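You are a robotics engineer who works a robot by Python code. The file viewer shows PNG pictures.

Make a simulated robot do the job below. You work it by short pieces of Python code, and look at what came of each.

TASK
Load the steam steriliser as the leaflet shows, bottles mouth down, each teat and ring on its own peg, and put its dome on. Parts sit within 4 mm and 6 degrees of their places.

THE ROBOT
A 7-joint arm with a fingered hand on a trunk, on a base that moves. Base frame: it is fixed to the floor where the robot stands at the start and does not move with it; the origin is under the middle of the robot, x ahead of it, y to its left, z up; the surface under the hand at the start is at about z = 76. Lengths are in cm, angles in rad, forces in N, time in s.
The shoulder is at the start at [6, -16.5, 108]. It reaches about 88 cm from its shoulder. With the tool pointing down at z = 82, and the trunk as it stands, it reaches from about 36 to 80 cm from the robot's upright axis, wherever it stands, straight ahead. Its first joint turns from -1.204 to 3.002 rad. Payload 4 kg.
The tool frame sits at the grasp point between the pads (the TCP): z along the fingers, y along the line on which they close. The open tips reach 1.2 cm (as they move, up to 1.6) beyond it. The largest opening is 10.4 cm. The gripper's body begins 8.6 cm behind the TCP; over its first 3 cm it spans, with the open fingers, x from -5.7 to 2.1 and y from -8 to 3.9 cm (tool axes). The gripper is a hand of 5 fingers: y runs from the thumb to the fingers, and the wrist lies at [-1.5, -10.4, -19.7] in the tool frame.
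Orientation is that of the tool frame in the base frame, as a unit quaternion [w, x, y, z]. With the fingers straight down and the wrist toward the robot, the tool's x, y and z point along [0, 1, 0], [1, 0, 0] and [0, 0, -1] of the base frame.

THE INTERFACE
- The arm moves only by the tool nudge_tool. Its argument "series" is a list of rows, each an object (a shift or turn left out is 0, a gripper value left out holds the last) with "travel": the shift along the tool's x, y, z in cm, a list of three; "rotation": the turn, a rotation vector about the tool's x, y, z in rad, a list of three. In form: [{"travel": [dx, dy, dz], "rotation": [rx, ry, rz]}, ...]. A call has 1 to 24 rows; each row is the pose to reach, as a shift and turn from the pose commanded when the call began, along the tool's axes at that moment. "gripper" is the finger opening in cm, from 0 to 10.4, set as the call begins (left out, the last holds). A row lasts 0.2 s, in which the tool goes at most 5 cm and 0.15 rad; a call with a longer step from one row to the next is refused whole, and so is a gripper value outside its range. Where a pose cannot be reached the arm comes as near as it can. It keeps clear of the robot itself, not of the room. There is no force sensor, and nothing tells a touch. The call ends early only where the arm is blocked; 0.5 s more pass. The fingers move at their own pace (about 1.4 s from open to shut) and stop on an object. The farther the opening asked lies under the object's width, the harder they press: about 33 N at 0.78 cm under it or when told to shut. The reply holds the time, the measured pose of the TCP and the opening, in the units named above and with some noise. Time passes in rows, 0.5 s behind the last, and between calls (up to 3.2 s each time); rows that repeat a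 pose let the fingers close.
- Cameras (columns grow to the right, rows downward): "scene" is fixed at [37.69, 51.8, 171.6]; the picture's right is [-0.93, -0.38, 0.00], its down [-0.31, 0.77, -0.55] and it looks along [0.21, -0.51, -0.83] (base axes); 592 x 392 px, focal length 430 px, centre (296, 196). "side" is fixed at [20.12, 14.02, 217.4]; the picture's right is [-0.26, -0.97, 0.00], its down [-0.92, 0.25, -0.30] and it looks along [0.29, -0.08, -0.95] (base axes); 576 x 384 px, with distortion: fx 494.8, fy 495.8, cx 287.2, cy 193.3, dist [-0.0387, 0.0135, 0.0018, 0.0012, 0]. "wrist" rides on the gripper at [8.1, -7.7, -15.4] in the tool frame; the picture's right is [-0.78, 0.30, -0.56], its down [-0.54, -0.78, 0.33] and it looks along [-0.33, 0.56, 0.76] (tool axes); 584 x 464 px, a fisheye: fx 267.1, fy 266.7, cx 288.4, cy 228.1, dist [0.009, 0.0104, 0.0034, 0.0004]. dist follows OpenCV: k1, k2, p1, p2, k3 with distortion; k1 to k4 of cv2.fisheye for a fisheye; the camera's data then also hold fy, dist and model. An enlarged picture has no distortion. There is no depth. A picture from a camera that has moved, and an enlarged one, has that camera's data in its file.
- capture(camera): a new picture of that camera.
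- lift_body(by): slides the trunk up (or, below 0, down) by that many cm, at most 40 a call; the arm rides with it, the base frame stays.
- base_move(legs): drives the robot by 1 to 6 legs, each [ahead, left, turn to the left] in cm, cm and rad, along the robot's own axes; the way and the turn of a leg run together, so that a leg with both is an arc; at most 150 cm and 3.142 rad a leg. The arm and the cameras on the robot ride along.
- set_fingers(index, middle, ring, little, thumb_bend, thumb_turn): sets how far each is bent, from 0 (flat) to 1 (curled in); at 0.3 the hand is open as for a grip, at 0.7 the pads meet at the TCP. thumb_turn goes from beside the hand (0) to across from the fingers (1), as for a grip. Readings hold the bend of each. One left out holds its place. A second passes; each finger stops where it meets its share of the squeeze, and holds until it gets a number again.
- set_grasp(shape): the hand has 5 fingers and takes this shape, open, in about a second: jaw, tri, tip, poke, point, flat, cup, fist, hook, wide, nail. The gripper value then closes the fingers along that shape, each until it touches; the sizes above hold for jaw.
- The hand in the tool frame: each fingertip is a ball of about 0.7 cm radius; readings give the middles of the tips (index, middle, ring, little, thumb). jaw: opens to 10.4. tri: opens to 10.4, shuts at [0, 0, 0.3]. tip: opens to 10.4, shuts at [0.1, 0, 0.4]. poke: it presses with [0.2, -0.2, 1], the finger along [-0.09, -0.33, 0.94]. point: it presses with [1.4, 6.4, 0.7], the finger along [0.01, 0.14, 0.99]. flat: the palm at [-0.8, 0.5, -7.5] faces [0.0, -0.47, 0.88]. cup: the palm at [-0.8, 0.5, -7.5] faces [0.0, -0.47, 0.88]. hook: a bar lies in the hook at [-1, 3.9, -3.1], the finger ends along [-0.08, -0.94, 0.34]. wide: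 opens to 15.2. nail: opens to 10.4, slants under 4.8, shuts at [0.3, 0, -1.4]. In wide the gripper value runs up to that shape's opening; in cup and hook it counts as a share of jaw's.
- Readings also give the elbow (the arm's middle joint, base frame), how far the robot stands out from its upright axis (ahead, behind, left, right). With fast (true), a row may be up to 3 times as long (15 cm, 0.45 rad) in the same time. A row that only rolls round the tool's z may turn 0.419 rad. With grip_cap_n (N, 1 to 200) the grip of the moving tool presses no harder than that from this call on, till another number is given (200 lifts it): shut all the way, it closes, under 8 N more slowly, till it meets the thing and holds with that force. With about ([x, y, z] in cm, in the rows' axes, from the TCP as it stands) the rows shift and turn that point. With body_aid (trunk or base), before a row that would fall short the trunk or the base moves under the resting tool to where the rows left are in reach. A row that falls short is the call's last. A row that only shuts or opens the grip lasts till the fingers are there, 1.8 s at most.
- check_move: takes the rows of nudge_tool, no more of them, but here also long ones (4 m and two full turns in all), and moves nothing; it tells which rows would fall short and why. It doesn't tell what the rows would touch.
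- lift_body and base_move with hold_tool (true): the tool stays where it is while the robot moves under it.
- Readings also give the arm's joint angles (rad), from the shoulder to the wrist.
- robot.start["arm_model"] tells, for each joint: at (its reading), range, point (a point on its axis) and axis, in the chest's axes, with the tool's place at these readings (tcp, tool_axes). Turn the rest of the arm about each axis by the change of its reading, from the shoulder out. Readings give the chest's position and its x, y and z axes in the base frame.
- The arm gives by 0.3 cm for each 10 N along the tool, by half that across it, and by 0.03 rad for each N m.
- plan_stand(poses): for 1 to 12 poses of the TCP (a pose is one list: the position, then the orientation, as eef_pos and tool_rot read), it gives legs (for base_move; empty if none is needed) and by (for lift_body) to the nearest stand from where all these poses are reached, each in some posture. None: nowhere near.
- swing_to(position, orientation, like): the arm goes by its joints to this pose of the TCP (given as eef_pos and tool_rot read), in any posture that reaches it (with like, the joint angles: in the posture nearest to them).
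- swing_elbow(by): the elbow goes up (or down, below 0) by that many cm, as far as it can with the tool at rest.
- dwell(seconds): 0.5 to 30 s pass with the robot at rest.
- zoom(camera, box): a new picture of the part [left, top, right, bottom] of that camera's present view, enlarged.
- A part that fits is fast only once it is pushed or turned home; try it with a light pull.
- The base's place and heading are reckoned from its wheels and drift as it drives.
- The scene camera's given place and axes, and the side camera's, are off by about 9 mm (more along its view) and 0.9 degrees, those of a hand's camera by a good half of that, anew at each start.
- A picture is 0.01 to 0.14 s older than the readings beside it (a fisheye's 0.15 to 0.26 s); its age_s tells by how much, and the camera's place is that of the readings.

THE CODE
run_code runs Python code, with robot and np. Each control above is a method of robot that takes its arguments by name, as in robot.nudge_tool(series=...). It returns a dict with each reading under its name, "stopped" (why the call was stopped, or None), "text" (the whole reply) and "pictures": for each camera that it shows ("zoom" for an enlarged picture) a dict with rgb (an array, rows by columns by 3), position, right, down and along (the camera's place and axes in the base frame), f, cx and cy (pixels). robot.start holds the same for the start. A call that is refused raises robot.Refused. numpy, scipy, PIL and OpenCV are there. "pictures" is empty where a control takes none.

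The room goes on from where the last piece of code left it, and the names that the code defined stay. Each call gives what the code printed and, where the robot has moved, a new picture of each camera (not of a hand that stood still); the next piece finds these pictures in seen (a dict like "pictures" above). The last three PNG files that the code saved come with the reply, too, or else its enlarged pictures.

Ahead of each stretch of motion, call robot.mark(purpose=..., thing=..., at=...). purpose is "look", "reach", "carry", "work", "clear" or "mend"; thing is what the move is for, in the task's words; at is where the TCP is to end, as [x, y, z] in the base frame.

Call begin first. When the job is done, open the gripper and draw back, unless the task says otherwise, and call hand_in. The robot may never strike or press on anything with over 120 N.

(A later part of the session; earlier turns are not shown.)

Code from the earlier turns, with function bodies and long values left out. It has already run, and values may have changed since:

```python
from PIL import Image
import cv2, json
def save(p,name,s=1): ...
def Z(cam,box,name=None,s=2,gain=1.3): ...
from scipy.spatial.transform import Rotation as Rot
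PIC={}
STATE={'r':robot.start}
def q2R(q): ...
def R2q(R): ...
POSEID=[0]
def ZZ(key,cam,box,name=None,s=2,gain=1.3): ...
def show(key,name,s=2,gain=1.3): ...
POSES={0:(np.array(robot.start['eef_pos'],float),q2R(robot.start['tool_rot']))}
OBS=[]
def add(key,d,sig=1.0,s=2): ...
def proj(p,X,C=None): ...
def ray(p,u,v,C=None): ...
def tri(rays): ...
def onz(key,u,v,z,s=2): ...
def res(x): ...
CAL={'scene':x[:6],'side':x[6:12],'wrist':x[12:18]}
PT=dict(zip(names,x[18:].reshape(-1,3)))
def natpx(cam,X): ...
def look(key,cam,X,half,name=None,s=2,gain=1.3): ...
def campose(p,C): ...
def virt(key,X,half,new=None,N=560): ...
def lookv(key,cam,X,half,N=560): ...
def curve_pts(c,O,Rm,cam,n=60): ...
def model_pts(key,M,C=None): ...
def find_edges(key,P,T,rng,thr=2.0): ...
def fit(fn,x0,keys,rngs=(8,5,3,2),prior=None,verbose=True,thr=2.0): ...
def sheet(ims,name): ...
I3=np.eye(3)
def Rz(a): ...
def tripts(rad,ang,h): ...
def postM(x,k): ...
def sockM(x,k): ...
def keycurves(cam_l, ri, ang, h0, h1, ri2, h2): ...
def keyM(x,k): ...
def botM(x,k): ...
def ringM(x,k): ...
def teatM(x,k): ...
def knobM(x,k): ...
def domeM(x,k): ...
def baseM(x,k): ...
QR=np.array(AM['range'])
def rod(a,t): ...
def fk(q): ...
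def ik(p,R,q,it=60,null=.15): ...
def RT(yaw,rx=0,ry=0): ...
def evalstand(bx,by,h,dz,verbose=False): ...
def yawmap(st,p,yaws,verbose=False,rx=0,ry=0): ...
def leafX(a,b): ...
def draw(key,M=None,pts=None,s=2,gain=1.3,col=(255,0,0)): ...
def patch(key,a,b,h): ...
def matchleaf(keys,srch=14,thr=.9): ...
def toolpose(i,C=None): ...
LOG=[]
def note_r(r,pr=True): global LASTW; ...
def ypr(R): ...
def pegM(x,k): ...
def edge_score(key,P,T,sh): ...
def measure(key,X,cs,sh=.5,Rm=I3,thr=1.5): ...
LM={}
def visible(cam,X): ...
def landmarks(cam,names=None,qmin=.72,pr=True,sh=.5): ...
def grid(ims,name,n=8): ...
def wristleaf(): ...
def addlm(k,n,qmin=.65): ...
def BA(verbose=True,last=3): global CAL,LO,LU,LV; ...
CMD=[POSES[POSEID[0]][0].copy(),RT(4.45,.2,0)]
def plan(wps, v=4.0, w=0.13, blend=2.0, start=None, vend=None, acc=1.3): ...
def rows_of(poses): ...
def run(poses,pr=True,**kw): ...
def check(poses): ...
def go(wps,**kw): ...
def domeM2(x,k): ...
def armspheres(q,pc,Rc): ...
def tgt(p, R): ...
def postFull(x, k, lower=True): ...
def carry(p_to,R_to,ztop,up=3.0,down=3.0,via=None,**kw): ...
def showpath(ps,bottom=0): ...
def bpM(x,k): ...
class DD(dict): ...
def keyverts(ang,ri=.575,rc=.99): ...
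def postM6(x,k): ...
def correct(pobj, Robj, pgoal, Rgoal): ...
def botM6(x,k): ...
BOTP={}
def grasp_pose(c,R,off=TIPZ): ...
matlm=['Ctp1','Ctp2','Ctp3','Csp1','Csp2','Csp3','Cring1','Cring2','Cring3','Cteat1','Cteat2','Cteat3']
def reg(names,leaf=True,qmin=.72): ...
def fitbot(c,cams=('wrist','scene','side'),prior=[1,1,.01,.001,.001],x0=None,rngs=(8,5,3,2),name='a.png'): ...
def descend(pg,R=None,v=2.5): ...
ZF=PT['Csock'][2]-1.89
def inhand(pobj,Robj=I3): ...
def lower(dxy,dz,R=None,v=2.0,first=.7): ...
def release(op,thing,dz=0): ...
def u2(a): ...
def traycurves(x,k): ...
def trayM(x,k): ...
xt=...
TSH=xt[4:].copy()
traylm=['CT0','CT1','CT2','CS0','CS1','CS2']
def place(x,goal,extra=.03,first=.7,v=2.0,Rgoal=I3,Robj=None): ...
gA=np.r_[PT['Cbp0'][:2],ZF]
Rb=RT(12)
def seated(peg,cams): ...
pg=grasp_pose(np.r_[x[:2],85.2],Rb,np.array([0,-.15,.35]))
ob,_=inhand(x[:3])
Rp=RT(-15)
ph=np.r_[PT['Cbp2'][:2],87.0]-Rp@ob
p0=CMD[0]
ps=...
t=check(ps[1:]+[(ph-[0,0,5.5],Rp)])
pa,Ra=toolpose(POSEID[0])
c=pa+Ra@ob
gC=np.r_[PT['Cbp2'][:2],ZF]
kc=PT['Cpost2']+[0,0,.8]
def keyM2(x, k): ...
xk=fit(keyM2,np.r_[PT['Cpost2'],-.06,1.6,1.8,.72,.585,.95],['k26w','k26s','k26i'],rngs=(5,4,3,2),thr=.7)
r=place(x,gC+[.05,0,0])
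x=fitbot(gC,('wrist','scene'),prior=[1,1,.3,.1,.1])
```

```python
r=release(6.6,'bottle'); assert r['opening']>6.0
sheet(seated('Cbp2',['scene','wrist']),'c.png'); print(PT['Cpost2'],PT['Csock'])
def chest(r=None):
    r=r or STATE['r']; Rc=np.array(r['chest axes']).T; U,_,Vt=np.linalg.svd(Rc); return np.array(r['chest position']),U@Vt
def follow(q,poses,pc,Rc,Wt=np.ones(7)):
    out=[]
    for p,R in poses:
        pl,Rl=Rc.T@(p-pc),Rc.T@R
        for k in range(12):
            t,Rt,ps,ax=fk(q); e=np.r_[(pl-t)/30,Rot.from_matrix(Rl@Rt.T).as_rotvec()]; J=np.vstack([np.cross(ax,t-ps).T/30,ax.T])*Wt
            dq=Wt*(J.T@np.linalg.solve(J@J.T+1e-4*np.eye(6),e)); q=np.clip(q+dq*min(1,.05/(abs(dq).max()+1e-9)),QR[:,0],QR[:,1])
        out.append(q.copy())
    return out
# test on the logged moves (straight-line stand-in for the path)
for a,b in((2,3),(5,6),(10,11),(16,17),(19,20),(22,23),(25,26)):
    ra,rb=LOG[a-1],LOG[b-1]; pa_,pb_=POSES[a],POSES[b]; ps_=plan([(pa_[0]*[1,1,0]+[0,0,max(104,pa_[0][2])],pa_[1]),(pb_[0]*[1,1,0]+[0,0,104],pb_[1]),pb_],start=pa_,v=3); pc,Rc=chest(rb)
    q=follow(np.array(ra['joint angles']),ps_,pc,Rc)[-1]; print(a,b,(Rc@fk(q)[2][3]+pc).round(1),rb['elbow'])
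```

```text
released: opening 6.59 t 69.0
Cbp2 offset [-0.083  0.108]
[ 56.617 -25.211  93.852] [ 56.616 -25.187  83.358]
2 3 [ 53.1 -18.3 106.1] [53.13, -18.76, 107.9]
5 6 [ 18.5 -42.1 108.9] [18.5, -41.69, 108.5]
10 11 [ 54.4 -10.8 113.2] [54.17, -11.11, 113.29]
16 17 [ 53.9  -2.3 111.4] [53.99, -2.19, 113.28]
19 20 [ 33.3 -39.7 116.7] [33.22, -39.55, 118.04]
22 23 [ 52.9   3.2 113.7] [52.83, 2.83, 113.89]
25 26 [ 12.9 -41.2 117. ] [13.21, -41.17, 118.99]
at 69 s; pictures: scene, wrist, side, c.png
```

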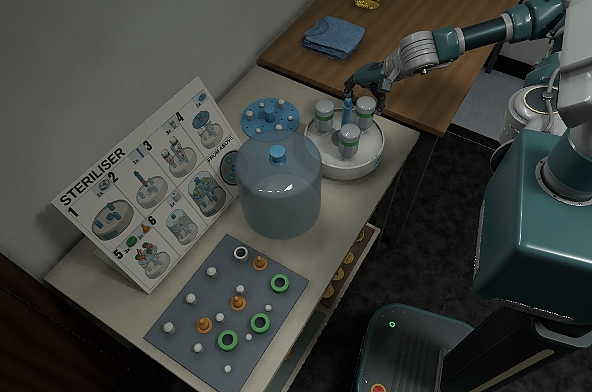

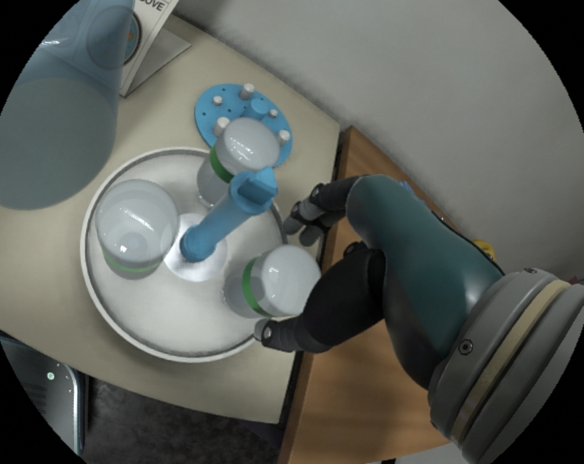

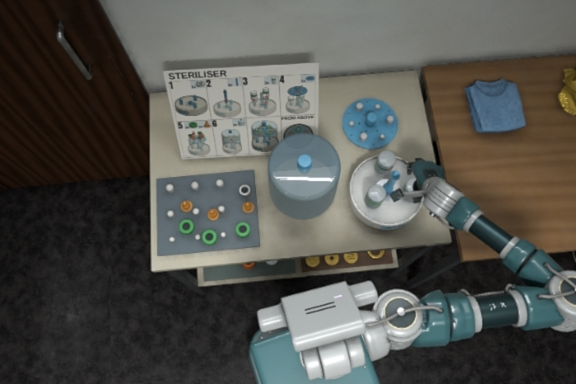

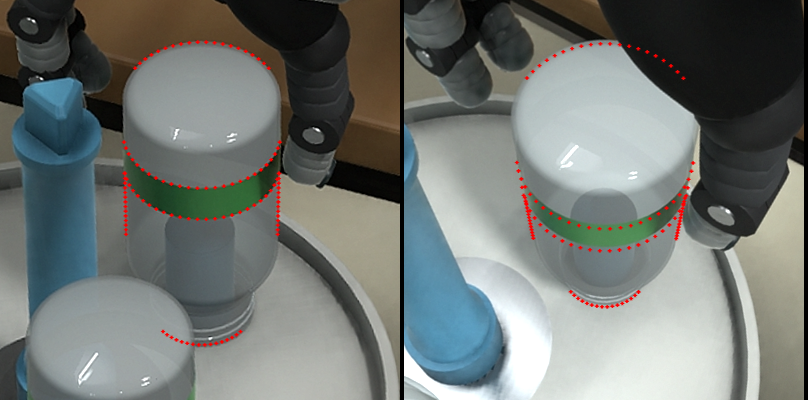

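```python
ZF=PT['Csock'][2]-1.89; DOME=PT['Cknob2'][:2].copy(); SK=PT['Csock'][:2].copy()
OBST={'dome':(DOME,10.15,94.8),'knob':(DOME,2,98.1),'post':(SK,1.35,95.7),'bA':(PT['Cbp0'][:2],2.55,91.9),'bB':(PT['Cbp1'][:2],2.55,91.9),'bC':(PT['Cbp2'][:2],2.55,91.9)}
HAND=[([1.2,3,-7],1.3),([-1,3.2,-7],1.3),([-3,3,-7],1.3),([-4.6,2.2,-7.7],1.2),([-4.2,0,-9.5],1.7),([-4,-3,-11.5],1.8),([0.3,0,-9.5],1.9),([-.5,-4.2,-7.5],2.3),([-.3,-4.3,-4],1.3),([-2.6,1,-3.8],.95),([-4.2,.6,-4.7],.9)]
def clearance(poses,q=None,dz=0,hand=True,pr=True,obst=None):
    pc,Rc=chest(); pc=pc+[0,0,dz]; qs=follow(np.array(STATE['r']['joint angles']) if q is None else q,poses,pc,Rc); best={}
    for i,(qq,(p,R)) in enumerate(zip(qs,poses)):
        S=armspheres(qq,pc,Rc)+([(p+R@np.array(c),r_,'hand') for c,r_ in HAND] if hand else [])
        for c,rad,n in S:
            for o,(xy,ro,zt) in (obst or OBST).items():
                d=np.hypot(max(0,np.linalg.norm(c[:2]-xy)-ro),max(0,c[2]-zt))-rad
                if d<best.get((n,o),(99,))[0]: best[(n,o)]=(d,i)
    m=np.minimum(np.array(qs)-QR[:,0],QR[:,1]-np.array(qs)).min(0)
    if pr: print('clear:',[(k,round(v[0],1),v[1]) for k,v in sorted(best.items(),key=lambda a:a[1][0])[:5]],'joint margins',m.round(2),'elbow',(Rc@fk(qs[-1])[2][3]+pc).round(1))
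    return qs[-1]
for k,cm in(('sc_t','scene'),('si_t','side')): lookv(k,cm,[80.4,-28.7,77.5],9)
def trayP(x,k): return [(x[:3],Rot.from_rotvec([x[4],x[5],0]).as_matrix()@Rz(x[3]),traycurves(TSH,k))]
xt=fit(trayP,np.r_[xt[:4],0,0],['sc_t','si_t','w20_tray'],rngs=(6,4,2),prior=[1,1,1,1,.001,.001]); print(xt,np.degrees(xt[3]))
Rb=RT(-8); pg=grasp_pose(np.r_[xt[:2],79.35],Rb,np.array([0,-.05,.35])); ph=pg+[0,0,4.2]; p0=CMD[0]
ps=plan([(p0+[0,0,7.5],CMD[1]),(np.r_[62,-30.5,99.5],RT(-13)),(np.r_[77,-29,97],Rb),(np.r_[pg[:2],90],Rb),(ph,Rb)],blend=1.8,v=4.4); showpath(ps,1.2); t=check(ps+[(pg,Rb)]); clearance(ps+[(pg,Rb)])
```

```text
sc_t n 484 / 503 med|r| 0.26
   si_t n 500 / 503 med|r| 0.22
   w20_tray n 490 / 503 med|r| 0.25
[ 80.495 -28.697  76.426   0.343  -0.001   0.   ] 19.63553014451796
[ 53.6 -30.2  91.5] -15.0 dome dist 30.2 bottom 90.3
[ 53.7 -30.2  93.8] -15.0 dome dist 30.2 bottom 92.6
[ 54.2 -30.2  97.2] -14.86 dome dist 30.0 bottom 96.0
[ 58.  -30.4  98.7] -13.96 dome dist 28.9 bottom 97.5
[ 62.1 -30.4  99.3] -12.89 dome dist 28.2 bottom 98.1
[ 66.3 -30.1  98.8] -11.57 dome dist 27.7 bottom 97.6
[ 70.4 -29.7  98.1] -10.2 dome dist 27.7 bottom 96.9
[ 74.5 -29.3  97.4] -8.84 dome dist 28.3 bottom 96.2
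[ 77.9 -28.9  95.1] -8.04 dome dist 29.3 bottom 93.9
[ 79.7 -28.8  91.6] -8.0 dome dist 30.0 bottom 90.4
[ 80.4 -28.7  88.5] -8.0 dome dist 30.3 bottom 87.3
[ 80.5 -28.7  86.1] -8.0 dome dist 30.3 bottom 84.9
[ 80.5 -28.7  84.6] -8.0 dome dist 30.3 bottom 83.4
[ 80.5 -28.7  83.9] -8.0 dome dist 30.3 bottom 82.7
check: 15 rows; every row is in reach
fingertips at the last pose, as now bent (base frame): [[84.5, -28.4, 79.3], [84.3, -30.0, 79.3], [79.4, -31.1, 85.3], [79.0, -32.1, 86.0], [76.4, -28.1, 79.4]]
clear: [(('wrist', 'bA'), np.float64(2.0), 14), (('hand', 'bC'), np.float64(2.5), 0), (('hand', 'post'), np.float64(3.0), 0), (('fore', 'post'), np.float64(4.7), 14), (('fore', 'bA'), np.float64(4.8), 14)] joint margins [1.49 0.68 0.9  0.23 0.62 0.89 0.46] elbow [ 40.6 -34.7 110.8]
at 69 s; pictures: scene, wrist, side, 463_zoom.png, 464_zoom.png
```

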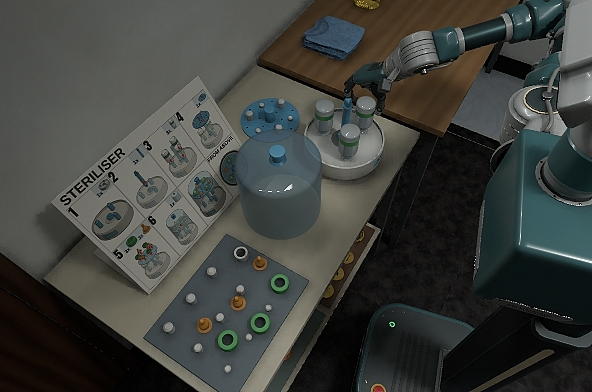

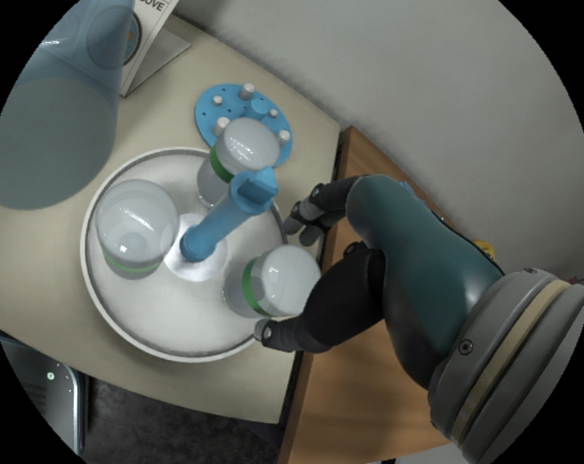

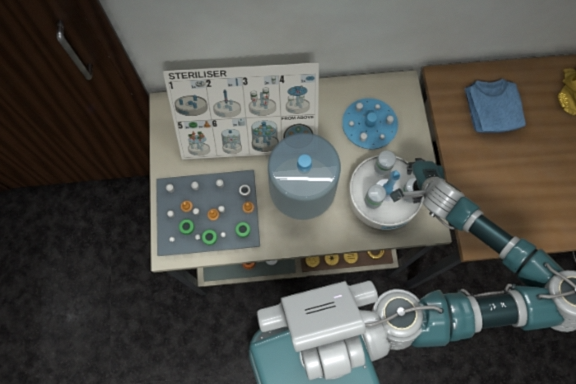

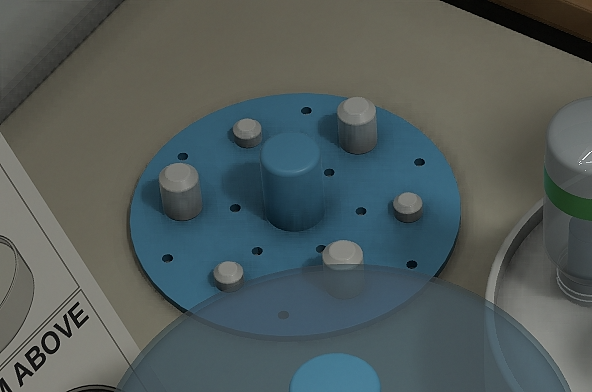

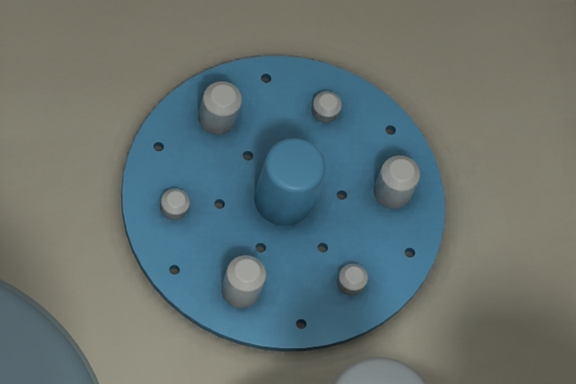

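```python
robot.mark(purpose='reach',thing='tray',at=pg.tolist())
r=run(ps)
reg(traylm,leaf=True,qmin=.8)
lookv('gw','wrist',[80.4,-28.7,77.5],10)
x=fit(trayP,xt,['gw','w20_tray'],rngs=(6,4,2),prior=[1,1,1,1,.001,.001]); print(x,np.degrees(x[3]))
Image.fromarray(draw('gw',trayP(x,0),s=1.2)).save('b.png')
assert np.linalg.norm(x[:2]-xt[:2])<.3; xt=x
pg=grasp_pose(np.r_[xt[:2],xt[2]+2.85],Rb,np.array([0,-.1,.35]))
pa,Ra=toolpose(POSEID[0]); r=go([(pg-(pa-CMD[0]),CMD[1])],v=2.5,gripper=5.2); r=run([tuple(CMD)],gripper=0,grip_cap_n=20)
lookv('gw','wrist',[80.4,-28.7,77.5],10); lookv('gs','scene',[80.4,-28.7,77.5],9)
x=fit(trayP,xt,['gw'],rngs=(10,6,4,2),prior=[1,1,.01,1,.001,.001]); print(x,np.degrees(x[3]))
sheet([draw(k,trayP(x,0),s=1.2) for k in('gw','gs')],'a.png')
```

```text
pose 29 t 72.9 stopped None [ 80.36 -28.76  83.97] yaw/rx/ry [-8.03  0.01  0.16] open 6.59 q [1.239, 1.091, -1.511, 1.309, -2.054, 0.744, -2.482] elbow [39.53, -35.83, 112.59] chest [13.84, 7.64, 118.2]
   err [-0.184 -0.056  0.07 ] [ 0.16 -0.01 -0.03] bend [0.45, 0.45, 0.95, 0.96, 0.44, 0.99] tips [[0.93, 3.99, 0.46], [-0.79, 4.08, 0.4], [-2.45, -0.7, -5.62], [-3.57, -0.96, -6.14], [0.02, -4.06, 0.29]]
leaf 0
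reg 1 [ 0.176  0.139 -0.012] [ 0.6 -0.9 -1.2]
   gw n 301 / 503 med|r| 1.08
   w20_tray n 490 / 503 med|r| 0.17
[ 80.449 -28.737  76.416   0.341  -0.      0.002] 19.544283609464873
pose 30 t 74.1 stopped None [ 80.44 -29.    79.62] yaw/rx/ry [-8.03  0.01  0.16] open 5.12 q [1.197, 1.047, -1.571, 1.234, -2.068, 0.642, -2.454] elbow [40.46, -34.82, 111.07] chest [13.8, 7.65, 118.09]
   err [-0.117 -0.167  0.062] [ 0.16 -0.01 -0.03] bend [0.5, 0.51, 0.95, 0.96, 0.5, 1.0] tips [[0.79, 3.29, 0.39], [-0.86, 3.29, 0.47], [-2.51, -0.69, -5.48], [-3.59, -0.85, -6.25], [0.07, -3.41, 0.34]]
pose 31 t 75.9 stopped None [ 80.43 -29.01  79.62] yaw/rx/ry [-8.03  0.01  0.16] open 2.51 q [1.197, 1.047, -1.571, 1.234, -2.068, 0.642, -2.454] elbow [40.46, -34.82, 111.07] chest [13.8, 7.65, 118.09]
   err [-0.127 -0.177  0.062] [ 0.16 -0.01 -0.03] bend [0.6, 0.62, 0.96, 0.98, 0.6, 1.0] tips [[0.86, 2.01, 0.4], [-0.92, 1.85, 0.27], [-2.5, -0.67, -5.78], [-3.61, -0.79, -6.39], [0.03, -2.12, 0.28]]
   gw n 369 / 503 med|r| 0.56
[ 80.372 -28.659  76.45    0.343   0.      0.001] 19.638416543300014
at 76 s; pictures: scene, wrist, side, b.png, a.png
```

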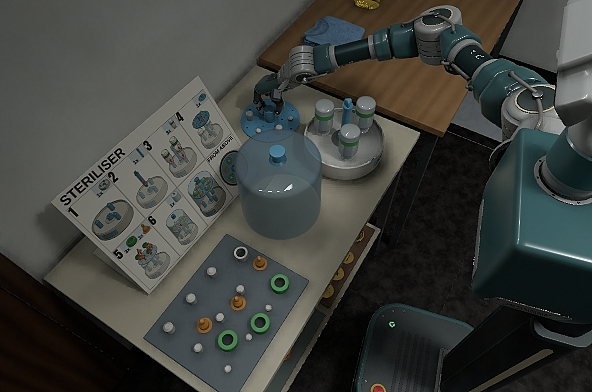

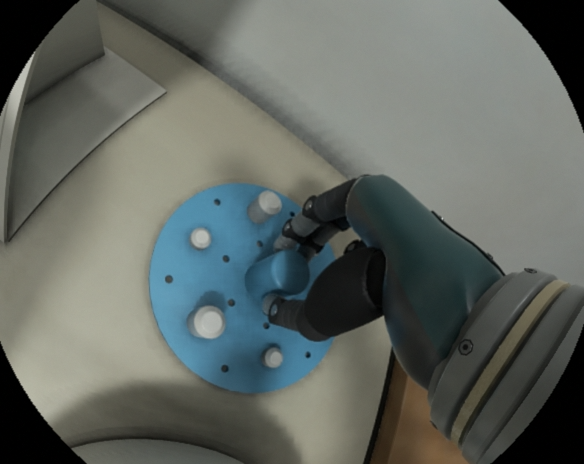

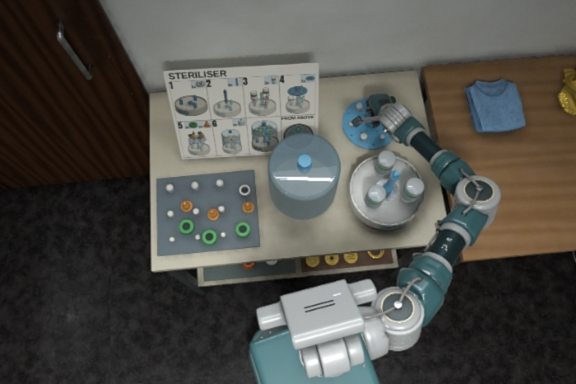

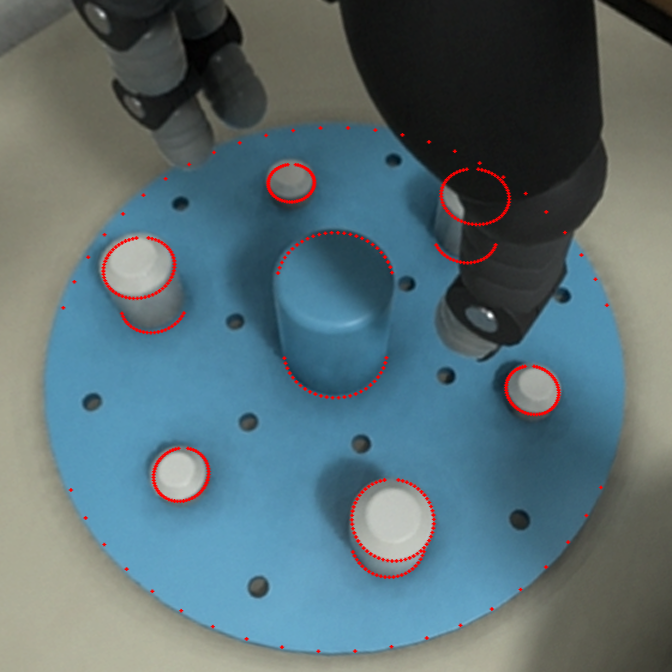

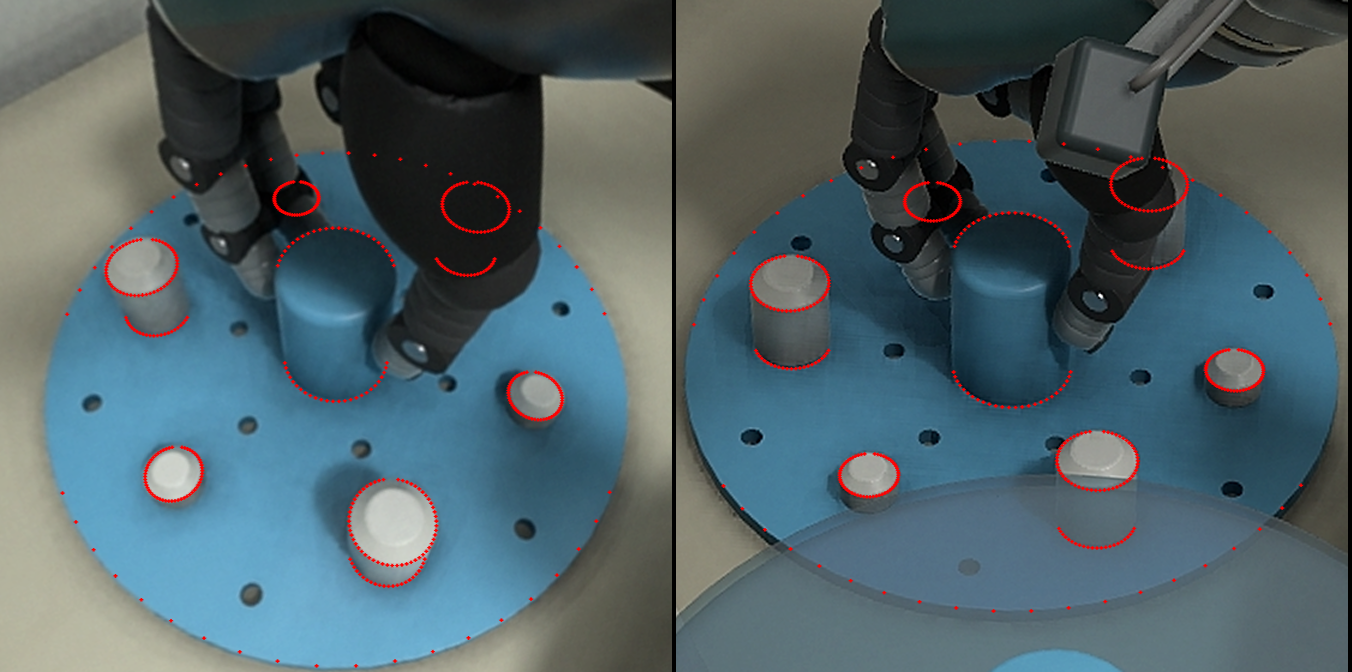

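```python
OBS[:]=[o for o in OBS if PIC[o[0]]['pose']!=29]; CAL.pop(('pose',29),None)
for n in traylm: LM.pop(n)
BA(verbose=False)
ob,Rob=inhand(x[:3],Rz(x[3])); print(ob,PT['Cpost2'])
TY=np.radians(-5.3)
Rp=RT(-8+np.degrees(TY-x[3])); ph=np.r_[PT['Cpost2'][:2],96.8]-Rp@ob; p0=CMD[0]
ps=plan([(p0+[0,0,12],CMD[1]),(np.r_[77,-28.3,102],RT(-12)),(np.r_[ph[:2],103],Rp),(ph,Rp)],blend=1.7,v=3.6,acc=1.0); showpath(ps,3.5); t=check(ps+[(ph-[0,0,2.7],Rp)]); clearance(ps)
assert 'every row' in t
robot.mark(purpose='carry',thing='tray',at=(ph-[0,0,2.65]).tolist())
r=run(ps)
reg(['Cknob2'],qmin=.7)
pa,Ra=toolpose(POSEID[0]); c=pa+Ra@ob
for k,cm in(('gw','wrist'),('gs','scene'),('gi','side')): lookv(k,cm,c+[0,0,.5],10 if cm=='wrist' else 9.3)
x=fit(trayP,np.r_[c,TY,0,0],['gw','gs','gi'],rngs=(10,6,4,2),prior=[1,1,1,1,.1,.1]); print(x[:3]-PT['Cpost2'],np.degrees(x[3:]),x[:3]-c)
sheet([draw(k,trayP(x,0),s=1.15) for k in('gw','gs','gi')],'a.png')
```

```text
[ 0.331 -0.106  3.171] [ 56.617 -25.211  93.852]
[ 80.6 -28.8  80.6] -8.0 dome dist 30.5 bottom 77.1
[ 80.6 -28.8  82.6] -8.0 dome dist 30.5 bottom 79.1
[ 80.6 -28.8  85.6] -8.0 dome dist 30.5 bottom 82.1
[ 80.5 -28.8  89.2] -8.02 dome dist 30.4 bottom 85.7
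[ 80.1 -28.8  92.8] -8.55 dome dist 30.2 bottom 89.3
[ 79.  -28.6  96.2] -9.77 dome dist 29.5 bottom 92.7
[ 77.8 -28.4  99.5] -11.11 dome dist 28.8 bottom 96.0
[ 75.4 -28.1 101.9] -13.67 dome dist 27.5 bottom 98.4
[ 71.8 -27.6 102.3] -17.29 dome dist 26.0 bottom 98.8
[ 68.3 -27.1 102.4] -20.91 dome dist 24.9 bottom 98.9
[ 64.7 -26.7 102.6] -24.54 dome dist 24.2 bottom 99.1
[ 61.4 -26.2 102.8] -27.98 dome dist 24.1 bottom 99.3
[ 58.7 -25.8 102.8] -30.76 dome dist 24.4 bottom 99.3
[ 56.9 -25.6 101.9] -32.53 dome dist 24.7 bottom 98.4
[ 56.6 -25.6 100.6] -32.88 dome dist 24.8 bottom 97.1
[ 56.5 -25.5 100. ] -32.94 dome dist 24.8 bottom 96.5
check: 17 rows; every row is in reach
fingertips at the last pose, as now bent (base frame): [[58.6, -25.9, 96.9], [57.4, -27.3, 97.0], [54.4, -27.3, 103.0], [53.7, -28.1, 103.7], [54.6, -24.4, 97.0]]
clear: [(('wrist', 'bA'), np.float64(2.8), 0), (('fore', 'post'), np.float64(5.4), 0), (('fore', 'bA'), np.float64(5.6), 0), (('flange', 'bA'), np.float64(5.8), 0), (('cam', 'dome'), np.float64(6.0), 0)] joint margins [1.38 0.92 1.   0.17 0.7  0.49 0.47] elbow [ 22.8 -42.1 118.2]
pose 32 t 79.5 stopped None [ 56.41 -25.66 100.1 ] yaw/rx/ry [-32.67  -0.01   0.26] open 2.17 q [1.447, 1.658, -1.368, 2.354, -2.138, 1.475, -1.778] elbow [22.4, -42.01, 118.3] chest [13.58, 7.62, 117.69]
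   err [-0.116 -0.114  0.129] [ 0.21 -0.15  0.27] bend [0.6, 0.63, 1.0, 1.0, 0.6, 1.0] tips [[0.99, 1.89, 0.46], [-0.94, 1.68, 0.29], [-2.58, -0.49, -6.54], [-3.6, -0.45, -7.04], [-0.04, -1.94, 0.31]]
leaf 16
reg 0 [ 0.049 -0.034  0.124] [-0.1 -2.8  0.9]
   gw n 268 / 503 med|r| 1.15
   gs n 418 / 503 med|r| 0.4
   gi n 316 / 503 med|r| 0.69
[-0.008 -0.318  2.892] [-4.212 -0.055  0.733] [ 0.039 -0.173 -0.317]
at 80 s; pictures: scene, wrist, side, a.png
```

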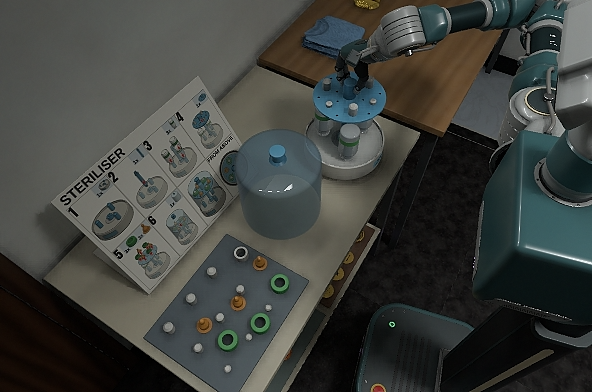

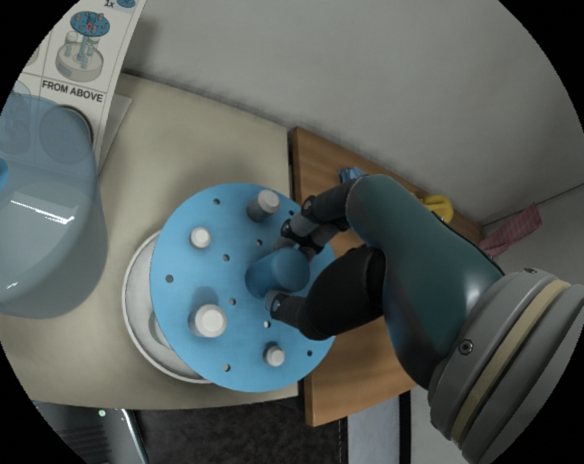

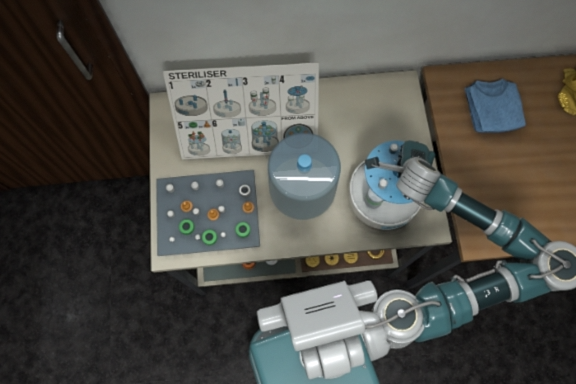

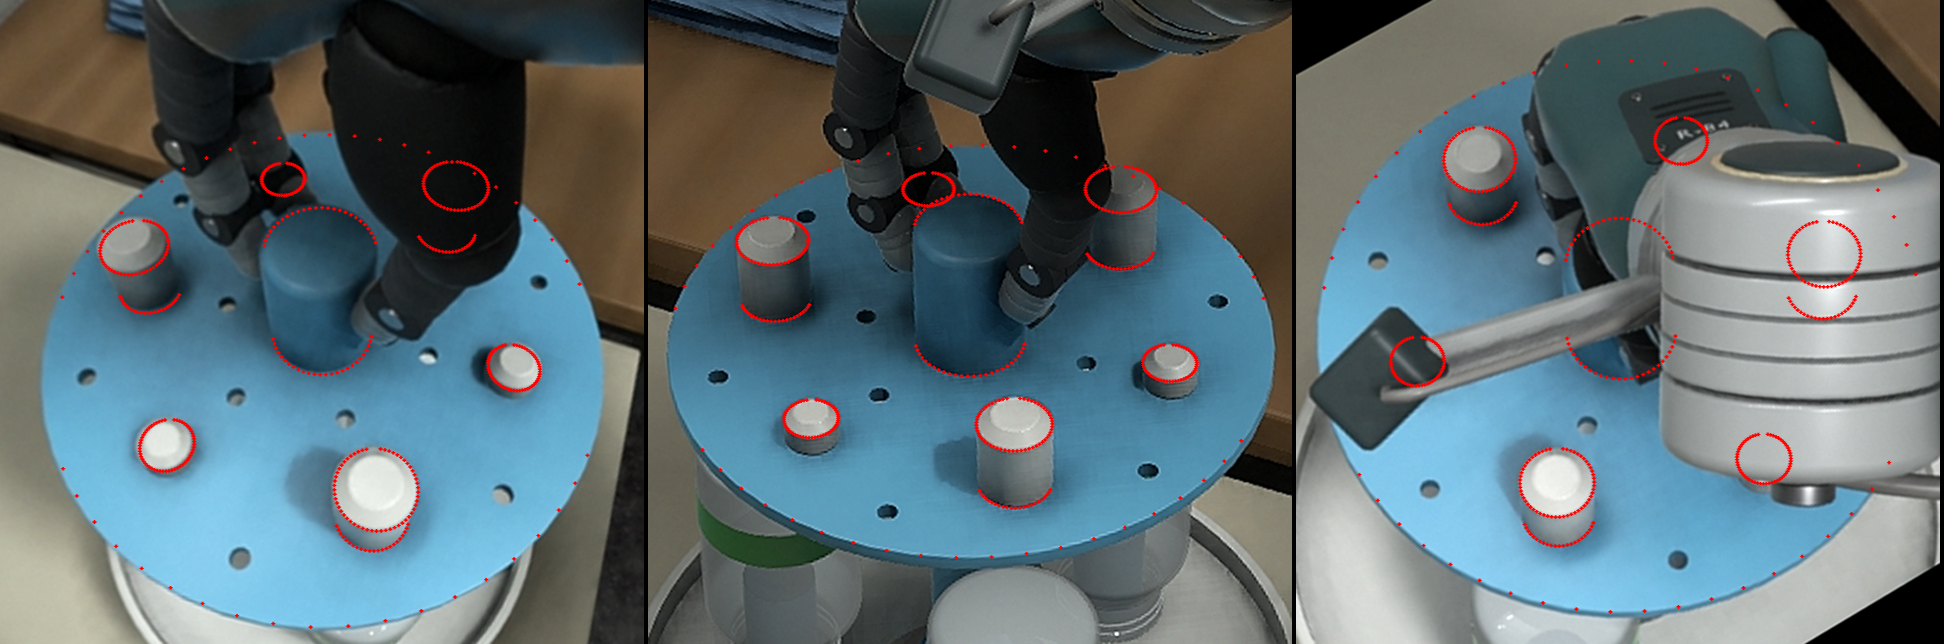

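```python
def traycurves2(x,k):
    cs=[('circ',x[0],0,(100,260)),('circ',x[0],-x[8],(-70,70)),('circ',x[6],0,(-80,80)),('circ',x[6]-.06,x[7],(100,260))]
    for i in range(3):
        cs+=[('circ',x[2],x[3],(-170,170),x[1]*u2(i*2*np.pi/3)),('circ',x[2],0,(-70,70),x[1]*u2(i*2*np.pi/3)),('circ',x[4],x[5],(-170,170),x[1]*u2(i*2*np.pi/3+np.pi/3))]
    for i in range(6):
        cs+=[('circ',x[11],0,(-175,175),x[9]*u2(i*np.pi/3+np.pi/6)),('circ',x[11],0,(-175,175),x[10]*u2(i*np.pi/3))]
    return cs
def trayM2(x,k): return [(x[:3],Rz(x[3]),traycurves2(x[4:],k))]
x2=fit(trayM2,np.r_[xt[:4],TSH[:8],.42,7.39,3.36,.24],['sc_t','si_t','w20_tray'],rngs=(4,3,2)); print(x2); TSH2=x2[4:].copy()
def trayP(x,k): return [(x[:3],Rot.from_rotvec([x[4],x[5],0]).as_matrix()@Rz(x[3]),traycurves2(TSH2,k))]
def bluemask(k):
    a=PIC[k]['rgb'].astype(float); m=((a[...,2]>1.45*a[...,0])&(a[...,2]>1.12*a[...,1])&(a[...,2]>45)).astype(np.uint8)
    return cv2.dilate(cv2.morphologyEx(m,cv2.MORPH_OPEN,np.ones((5,5))),np.ones((27,27)))>0
for k in('gw','gs','gi'): PIC[k]['mask']=bluemask(k)
xk2=fit(keyM2,xk,['k26s','k26i'],rngs=(4,3,2),thr=.7,verbose=False); print('key, fixed cams',xk2[:3],np.degrees(xk2[3]),'BA',PT['Cpost2'])
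xk3=fit(keyM2,xk,['k26s','k26i','k26w'],rngs=(4,3,2),thr=.7,verbose=False); print('key, all',xk3[:3],np.degrees(xk3[3]))
x=fit(trayP,x,['gs','gi'],rngs=(5,3,2),prior=[1,1,1,1,.1,.1]); print('fixed',x[:3]-xk2[:3],np.degrees(x[3:]))
xw=fit(trayP,x,['gw'],rngs=(8,5,3,2),prior=[1,1,1,1,.1,.1]); print('wrist',xw[:3]-xk3[:3],np.degrees(xw[3:]))
sheet([draw(k,trayP(x,0),s=1.3) for k in('gs','gi')],'a.png')
```

```text
sc_t n 1063 / 1202 med|r| 0.31
   si_t n 1050 / 1202 med|r| 0.14
   w20_tray n 1043 / 1202 med|r| 0.25
[ 80.485 -28.685  76.425   0.343   8.77    6.006   1.044   2.202   0.771   0.693   1.604   4.18    0.52    7.408   3.204   0.277]
key, fixed cams [ 56.622 -25.232  93.806] -6.59165647903835 BA [ 56.612 -25.202  93.845]
key, all [ 56.616 -25.21   93.832] -6.185619801918071
   gs n 830 / 1202 med|r| 0.36
   gi n 538 / 1202 med|r| 0.4
fixed [-0.024 -0.263  2.95 ] [-4.255  0.184  0.753]
   gw n 812 / 1202 med|r| 0.23
wrist [ 0.011 -0.272  3.1  ] [-4.361  0.194  0.938]
at 80 s; pictures: a.png
```

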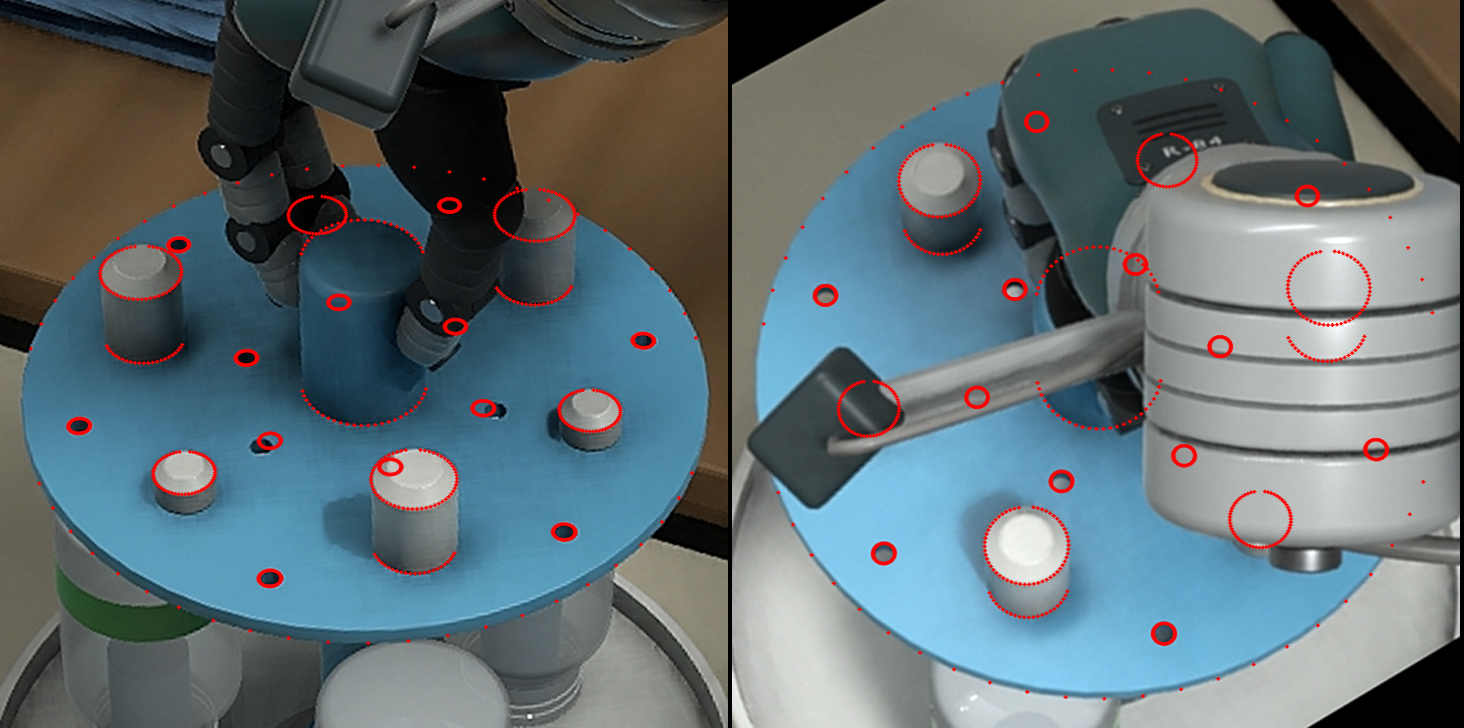

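```python
xo=x.copy(); xo[:3]=xk3[:3]+[-.01,-.267,3.0]
Ro=Rot.from_rotvec([xo[4],xo[5],0]).as_matrix()@Rz(xo[3]); gT=xk3[:3]+[0,0,.4]
pf,Rf=correct(xo[:3],Ro,gT,Rz(np.radians(-5.6)))
hs=[2.35,2.2,2.0,1.75,1.5,1.2,.9,.6,.3,.05,-.12]
ps=[(pf+[0,0,h],Rf) for h in hs]
r=run(ps)
for k,cm in(('gw','wrist'),('gs','scene'),('gi','side')): lookv(k,cm,gT+[0,0,.5],10 if cm=='wrist' else 9.3); PIC[k]['mask']=bluemask(k)
TSH2[8]=.4
x=fit(trayP,np.r_[gT,np.radians(-5.6),0,0],['gs','gi'],rngs=(8,5,3,2),prior=[1,1,1,1,.1,.1]); print('fixed',x[:3]-xk2[:3],np.degrees(x[3:]))
sheet([draw(k,trayP(x,0),s=1.1) for k in('gs','gi')],'a.png')
```

```text
pose 33 t 81.8 stopped None [ 56.36 -25.36  97.47] yaw/rx/ry [-34.21  -0.88   0.44] open 2.17 q [1.388, 1.649, -1.414, 2.375, -2.238, 1.44, -1.686] elbow [22.67, -41.74, 117.86] chest [13.58, 7.63, 117.69]
   err [-0.127 -0.096  0.22 ] [ 0.07 -0.23  0.08] bend [0.6, 0.63, 1.0, 1.0, 0.6, 1.0] tips [[0.99, 1.89, 0.46], [-0.94, 1.68, 0.29], [-2.58, -0.49, -6.54], [-3.6, -0.45, -7.04], [0.03, -1.97, 0.31]]
   gs n 855 / 1202 med|r| 0.29
   gi n 490 / 1202 med|r| 0.29
fixed [-0.029  0.163  0.533] [-5.999 -0.262 -0.266]
at 82 s; pictures: scene, wrist, side, a.png
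```

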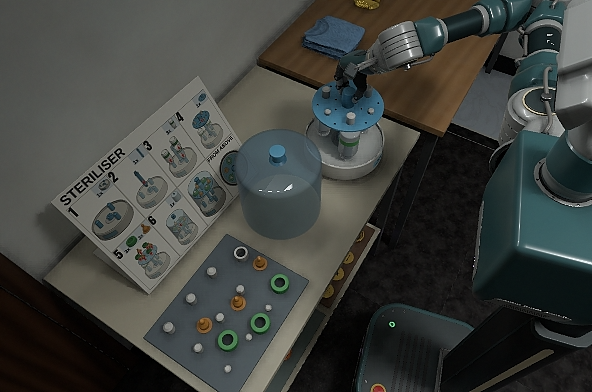

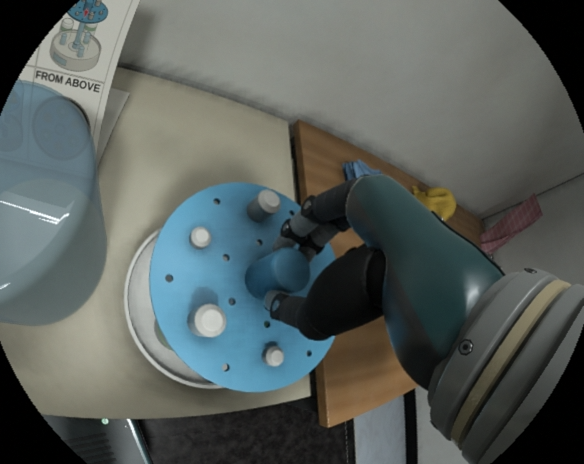

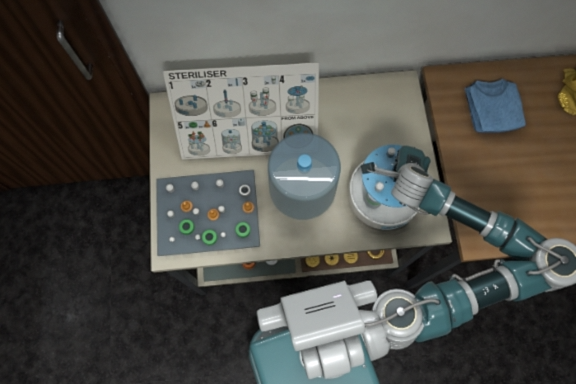

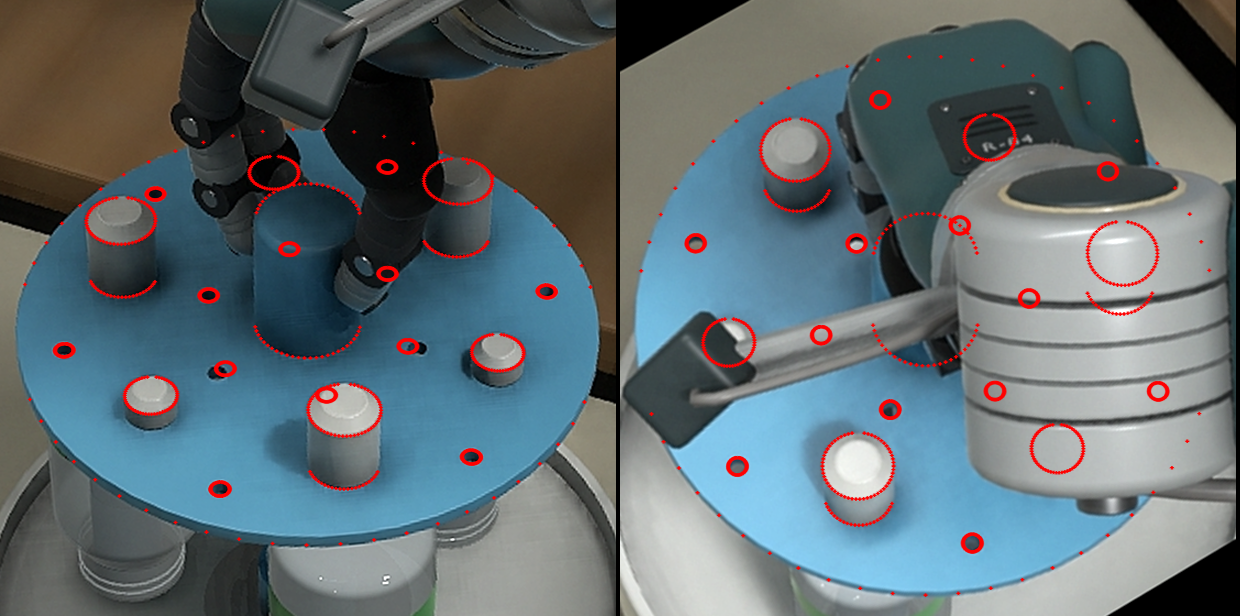

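```python
robot.mark(purpose='work',thing='tray',at=(CMD[0]+[0,-.12,-.2]).tolist())
Rn=Rz(np.radians(1.6))@CMD[1]; p0=CMD[0].copy()
r=run([(p0+[.02,-.07,-.12],Rz(np.radians(.8))@CMD[1]),(p0+[.03,-.13,-.25],Rn)])
def meas_tray(cams=('scene','side'),x0=None,name='a.png'):
    ks=[]
    for cm in cams: k='g'+cm; lookv(k,cm,gT+[0,0,.5],10 if cm=='wrist' else 9.3); PIC[k]['mask']=bluemask(k); ks.append(k)
    x=fit(trayP,np.r_[gT,np.radians(-5),0,0] if x0 is None else x0,ks,rngs=(8,5,3,2),prior=[1,1,1,1,.1,.1]); print('tray',x[:3],x[:3]-xk2[:3],np.degrees(x[3:]))
    sheet([draw(k,trayP(x,0),s=1) for k in ks],name); return x
x=meas_tray()
```

```text
pose 34 t 82.6 stopped None [ 56.37 -25.35  97.45] yaw/rx/ry [-32.87  -1.05   0.73] open 2.22 q [1.382, 1.662, -1.415, 2.37, -2.239, 1.408, -1.71] elbow [22.3, -41.86, 118.26] chest [13.52, 7.76, 117.72]
   err [-0.147  0.044  0.45 ] [ 0.23 -0.53 -0.19] bend [0.6, 0.63, 1.0, 1.0, 0.6, 1.0] tips [[0.96, 1.96, 0.39], [-0.81, 1.68, 0.31], [-2.58, -0.49, -6.54], [-3.6, -0.45, -7.04], [0.13, -1.98, 0.35]]
   gscene n 838 / 1202 med|r| 0.27
   gside n 521 / 1202 med|r| 0.24
tray [ 56.641 -25.183  94.295] [0.018 0.049 0.489] [-5.683 -0.022 -0.121]
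at 83 s; pictures: scene, wrist, side, a.png
```

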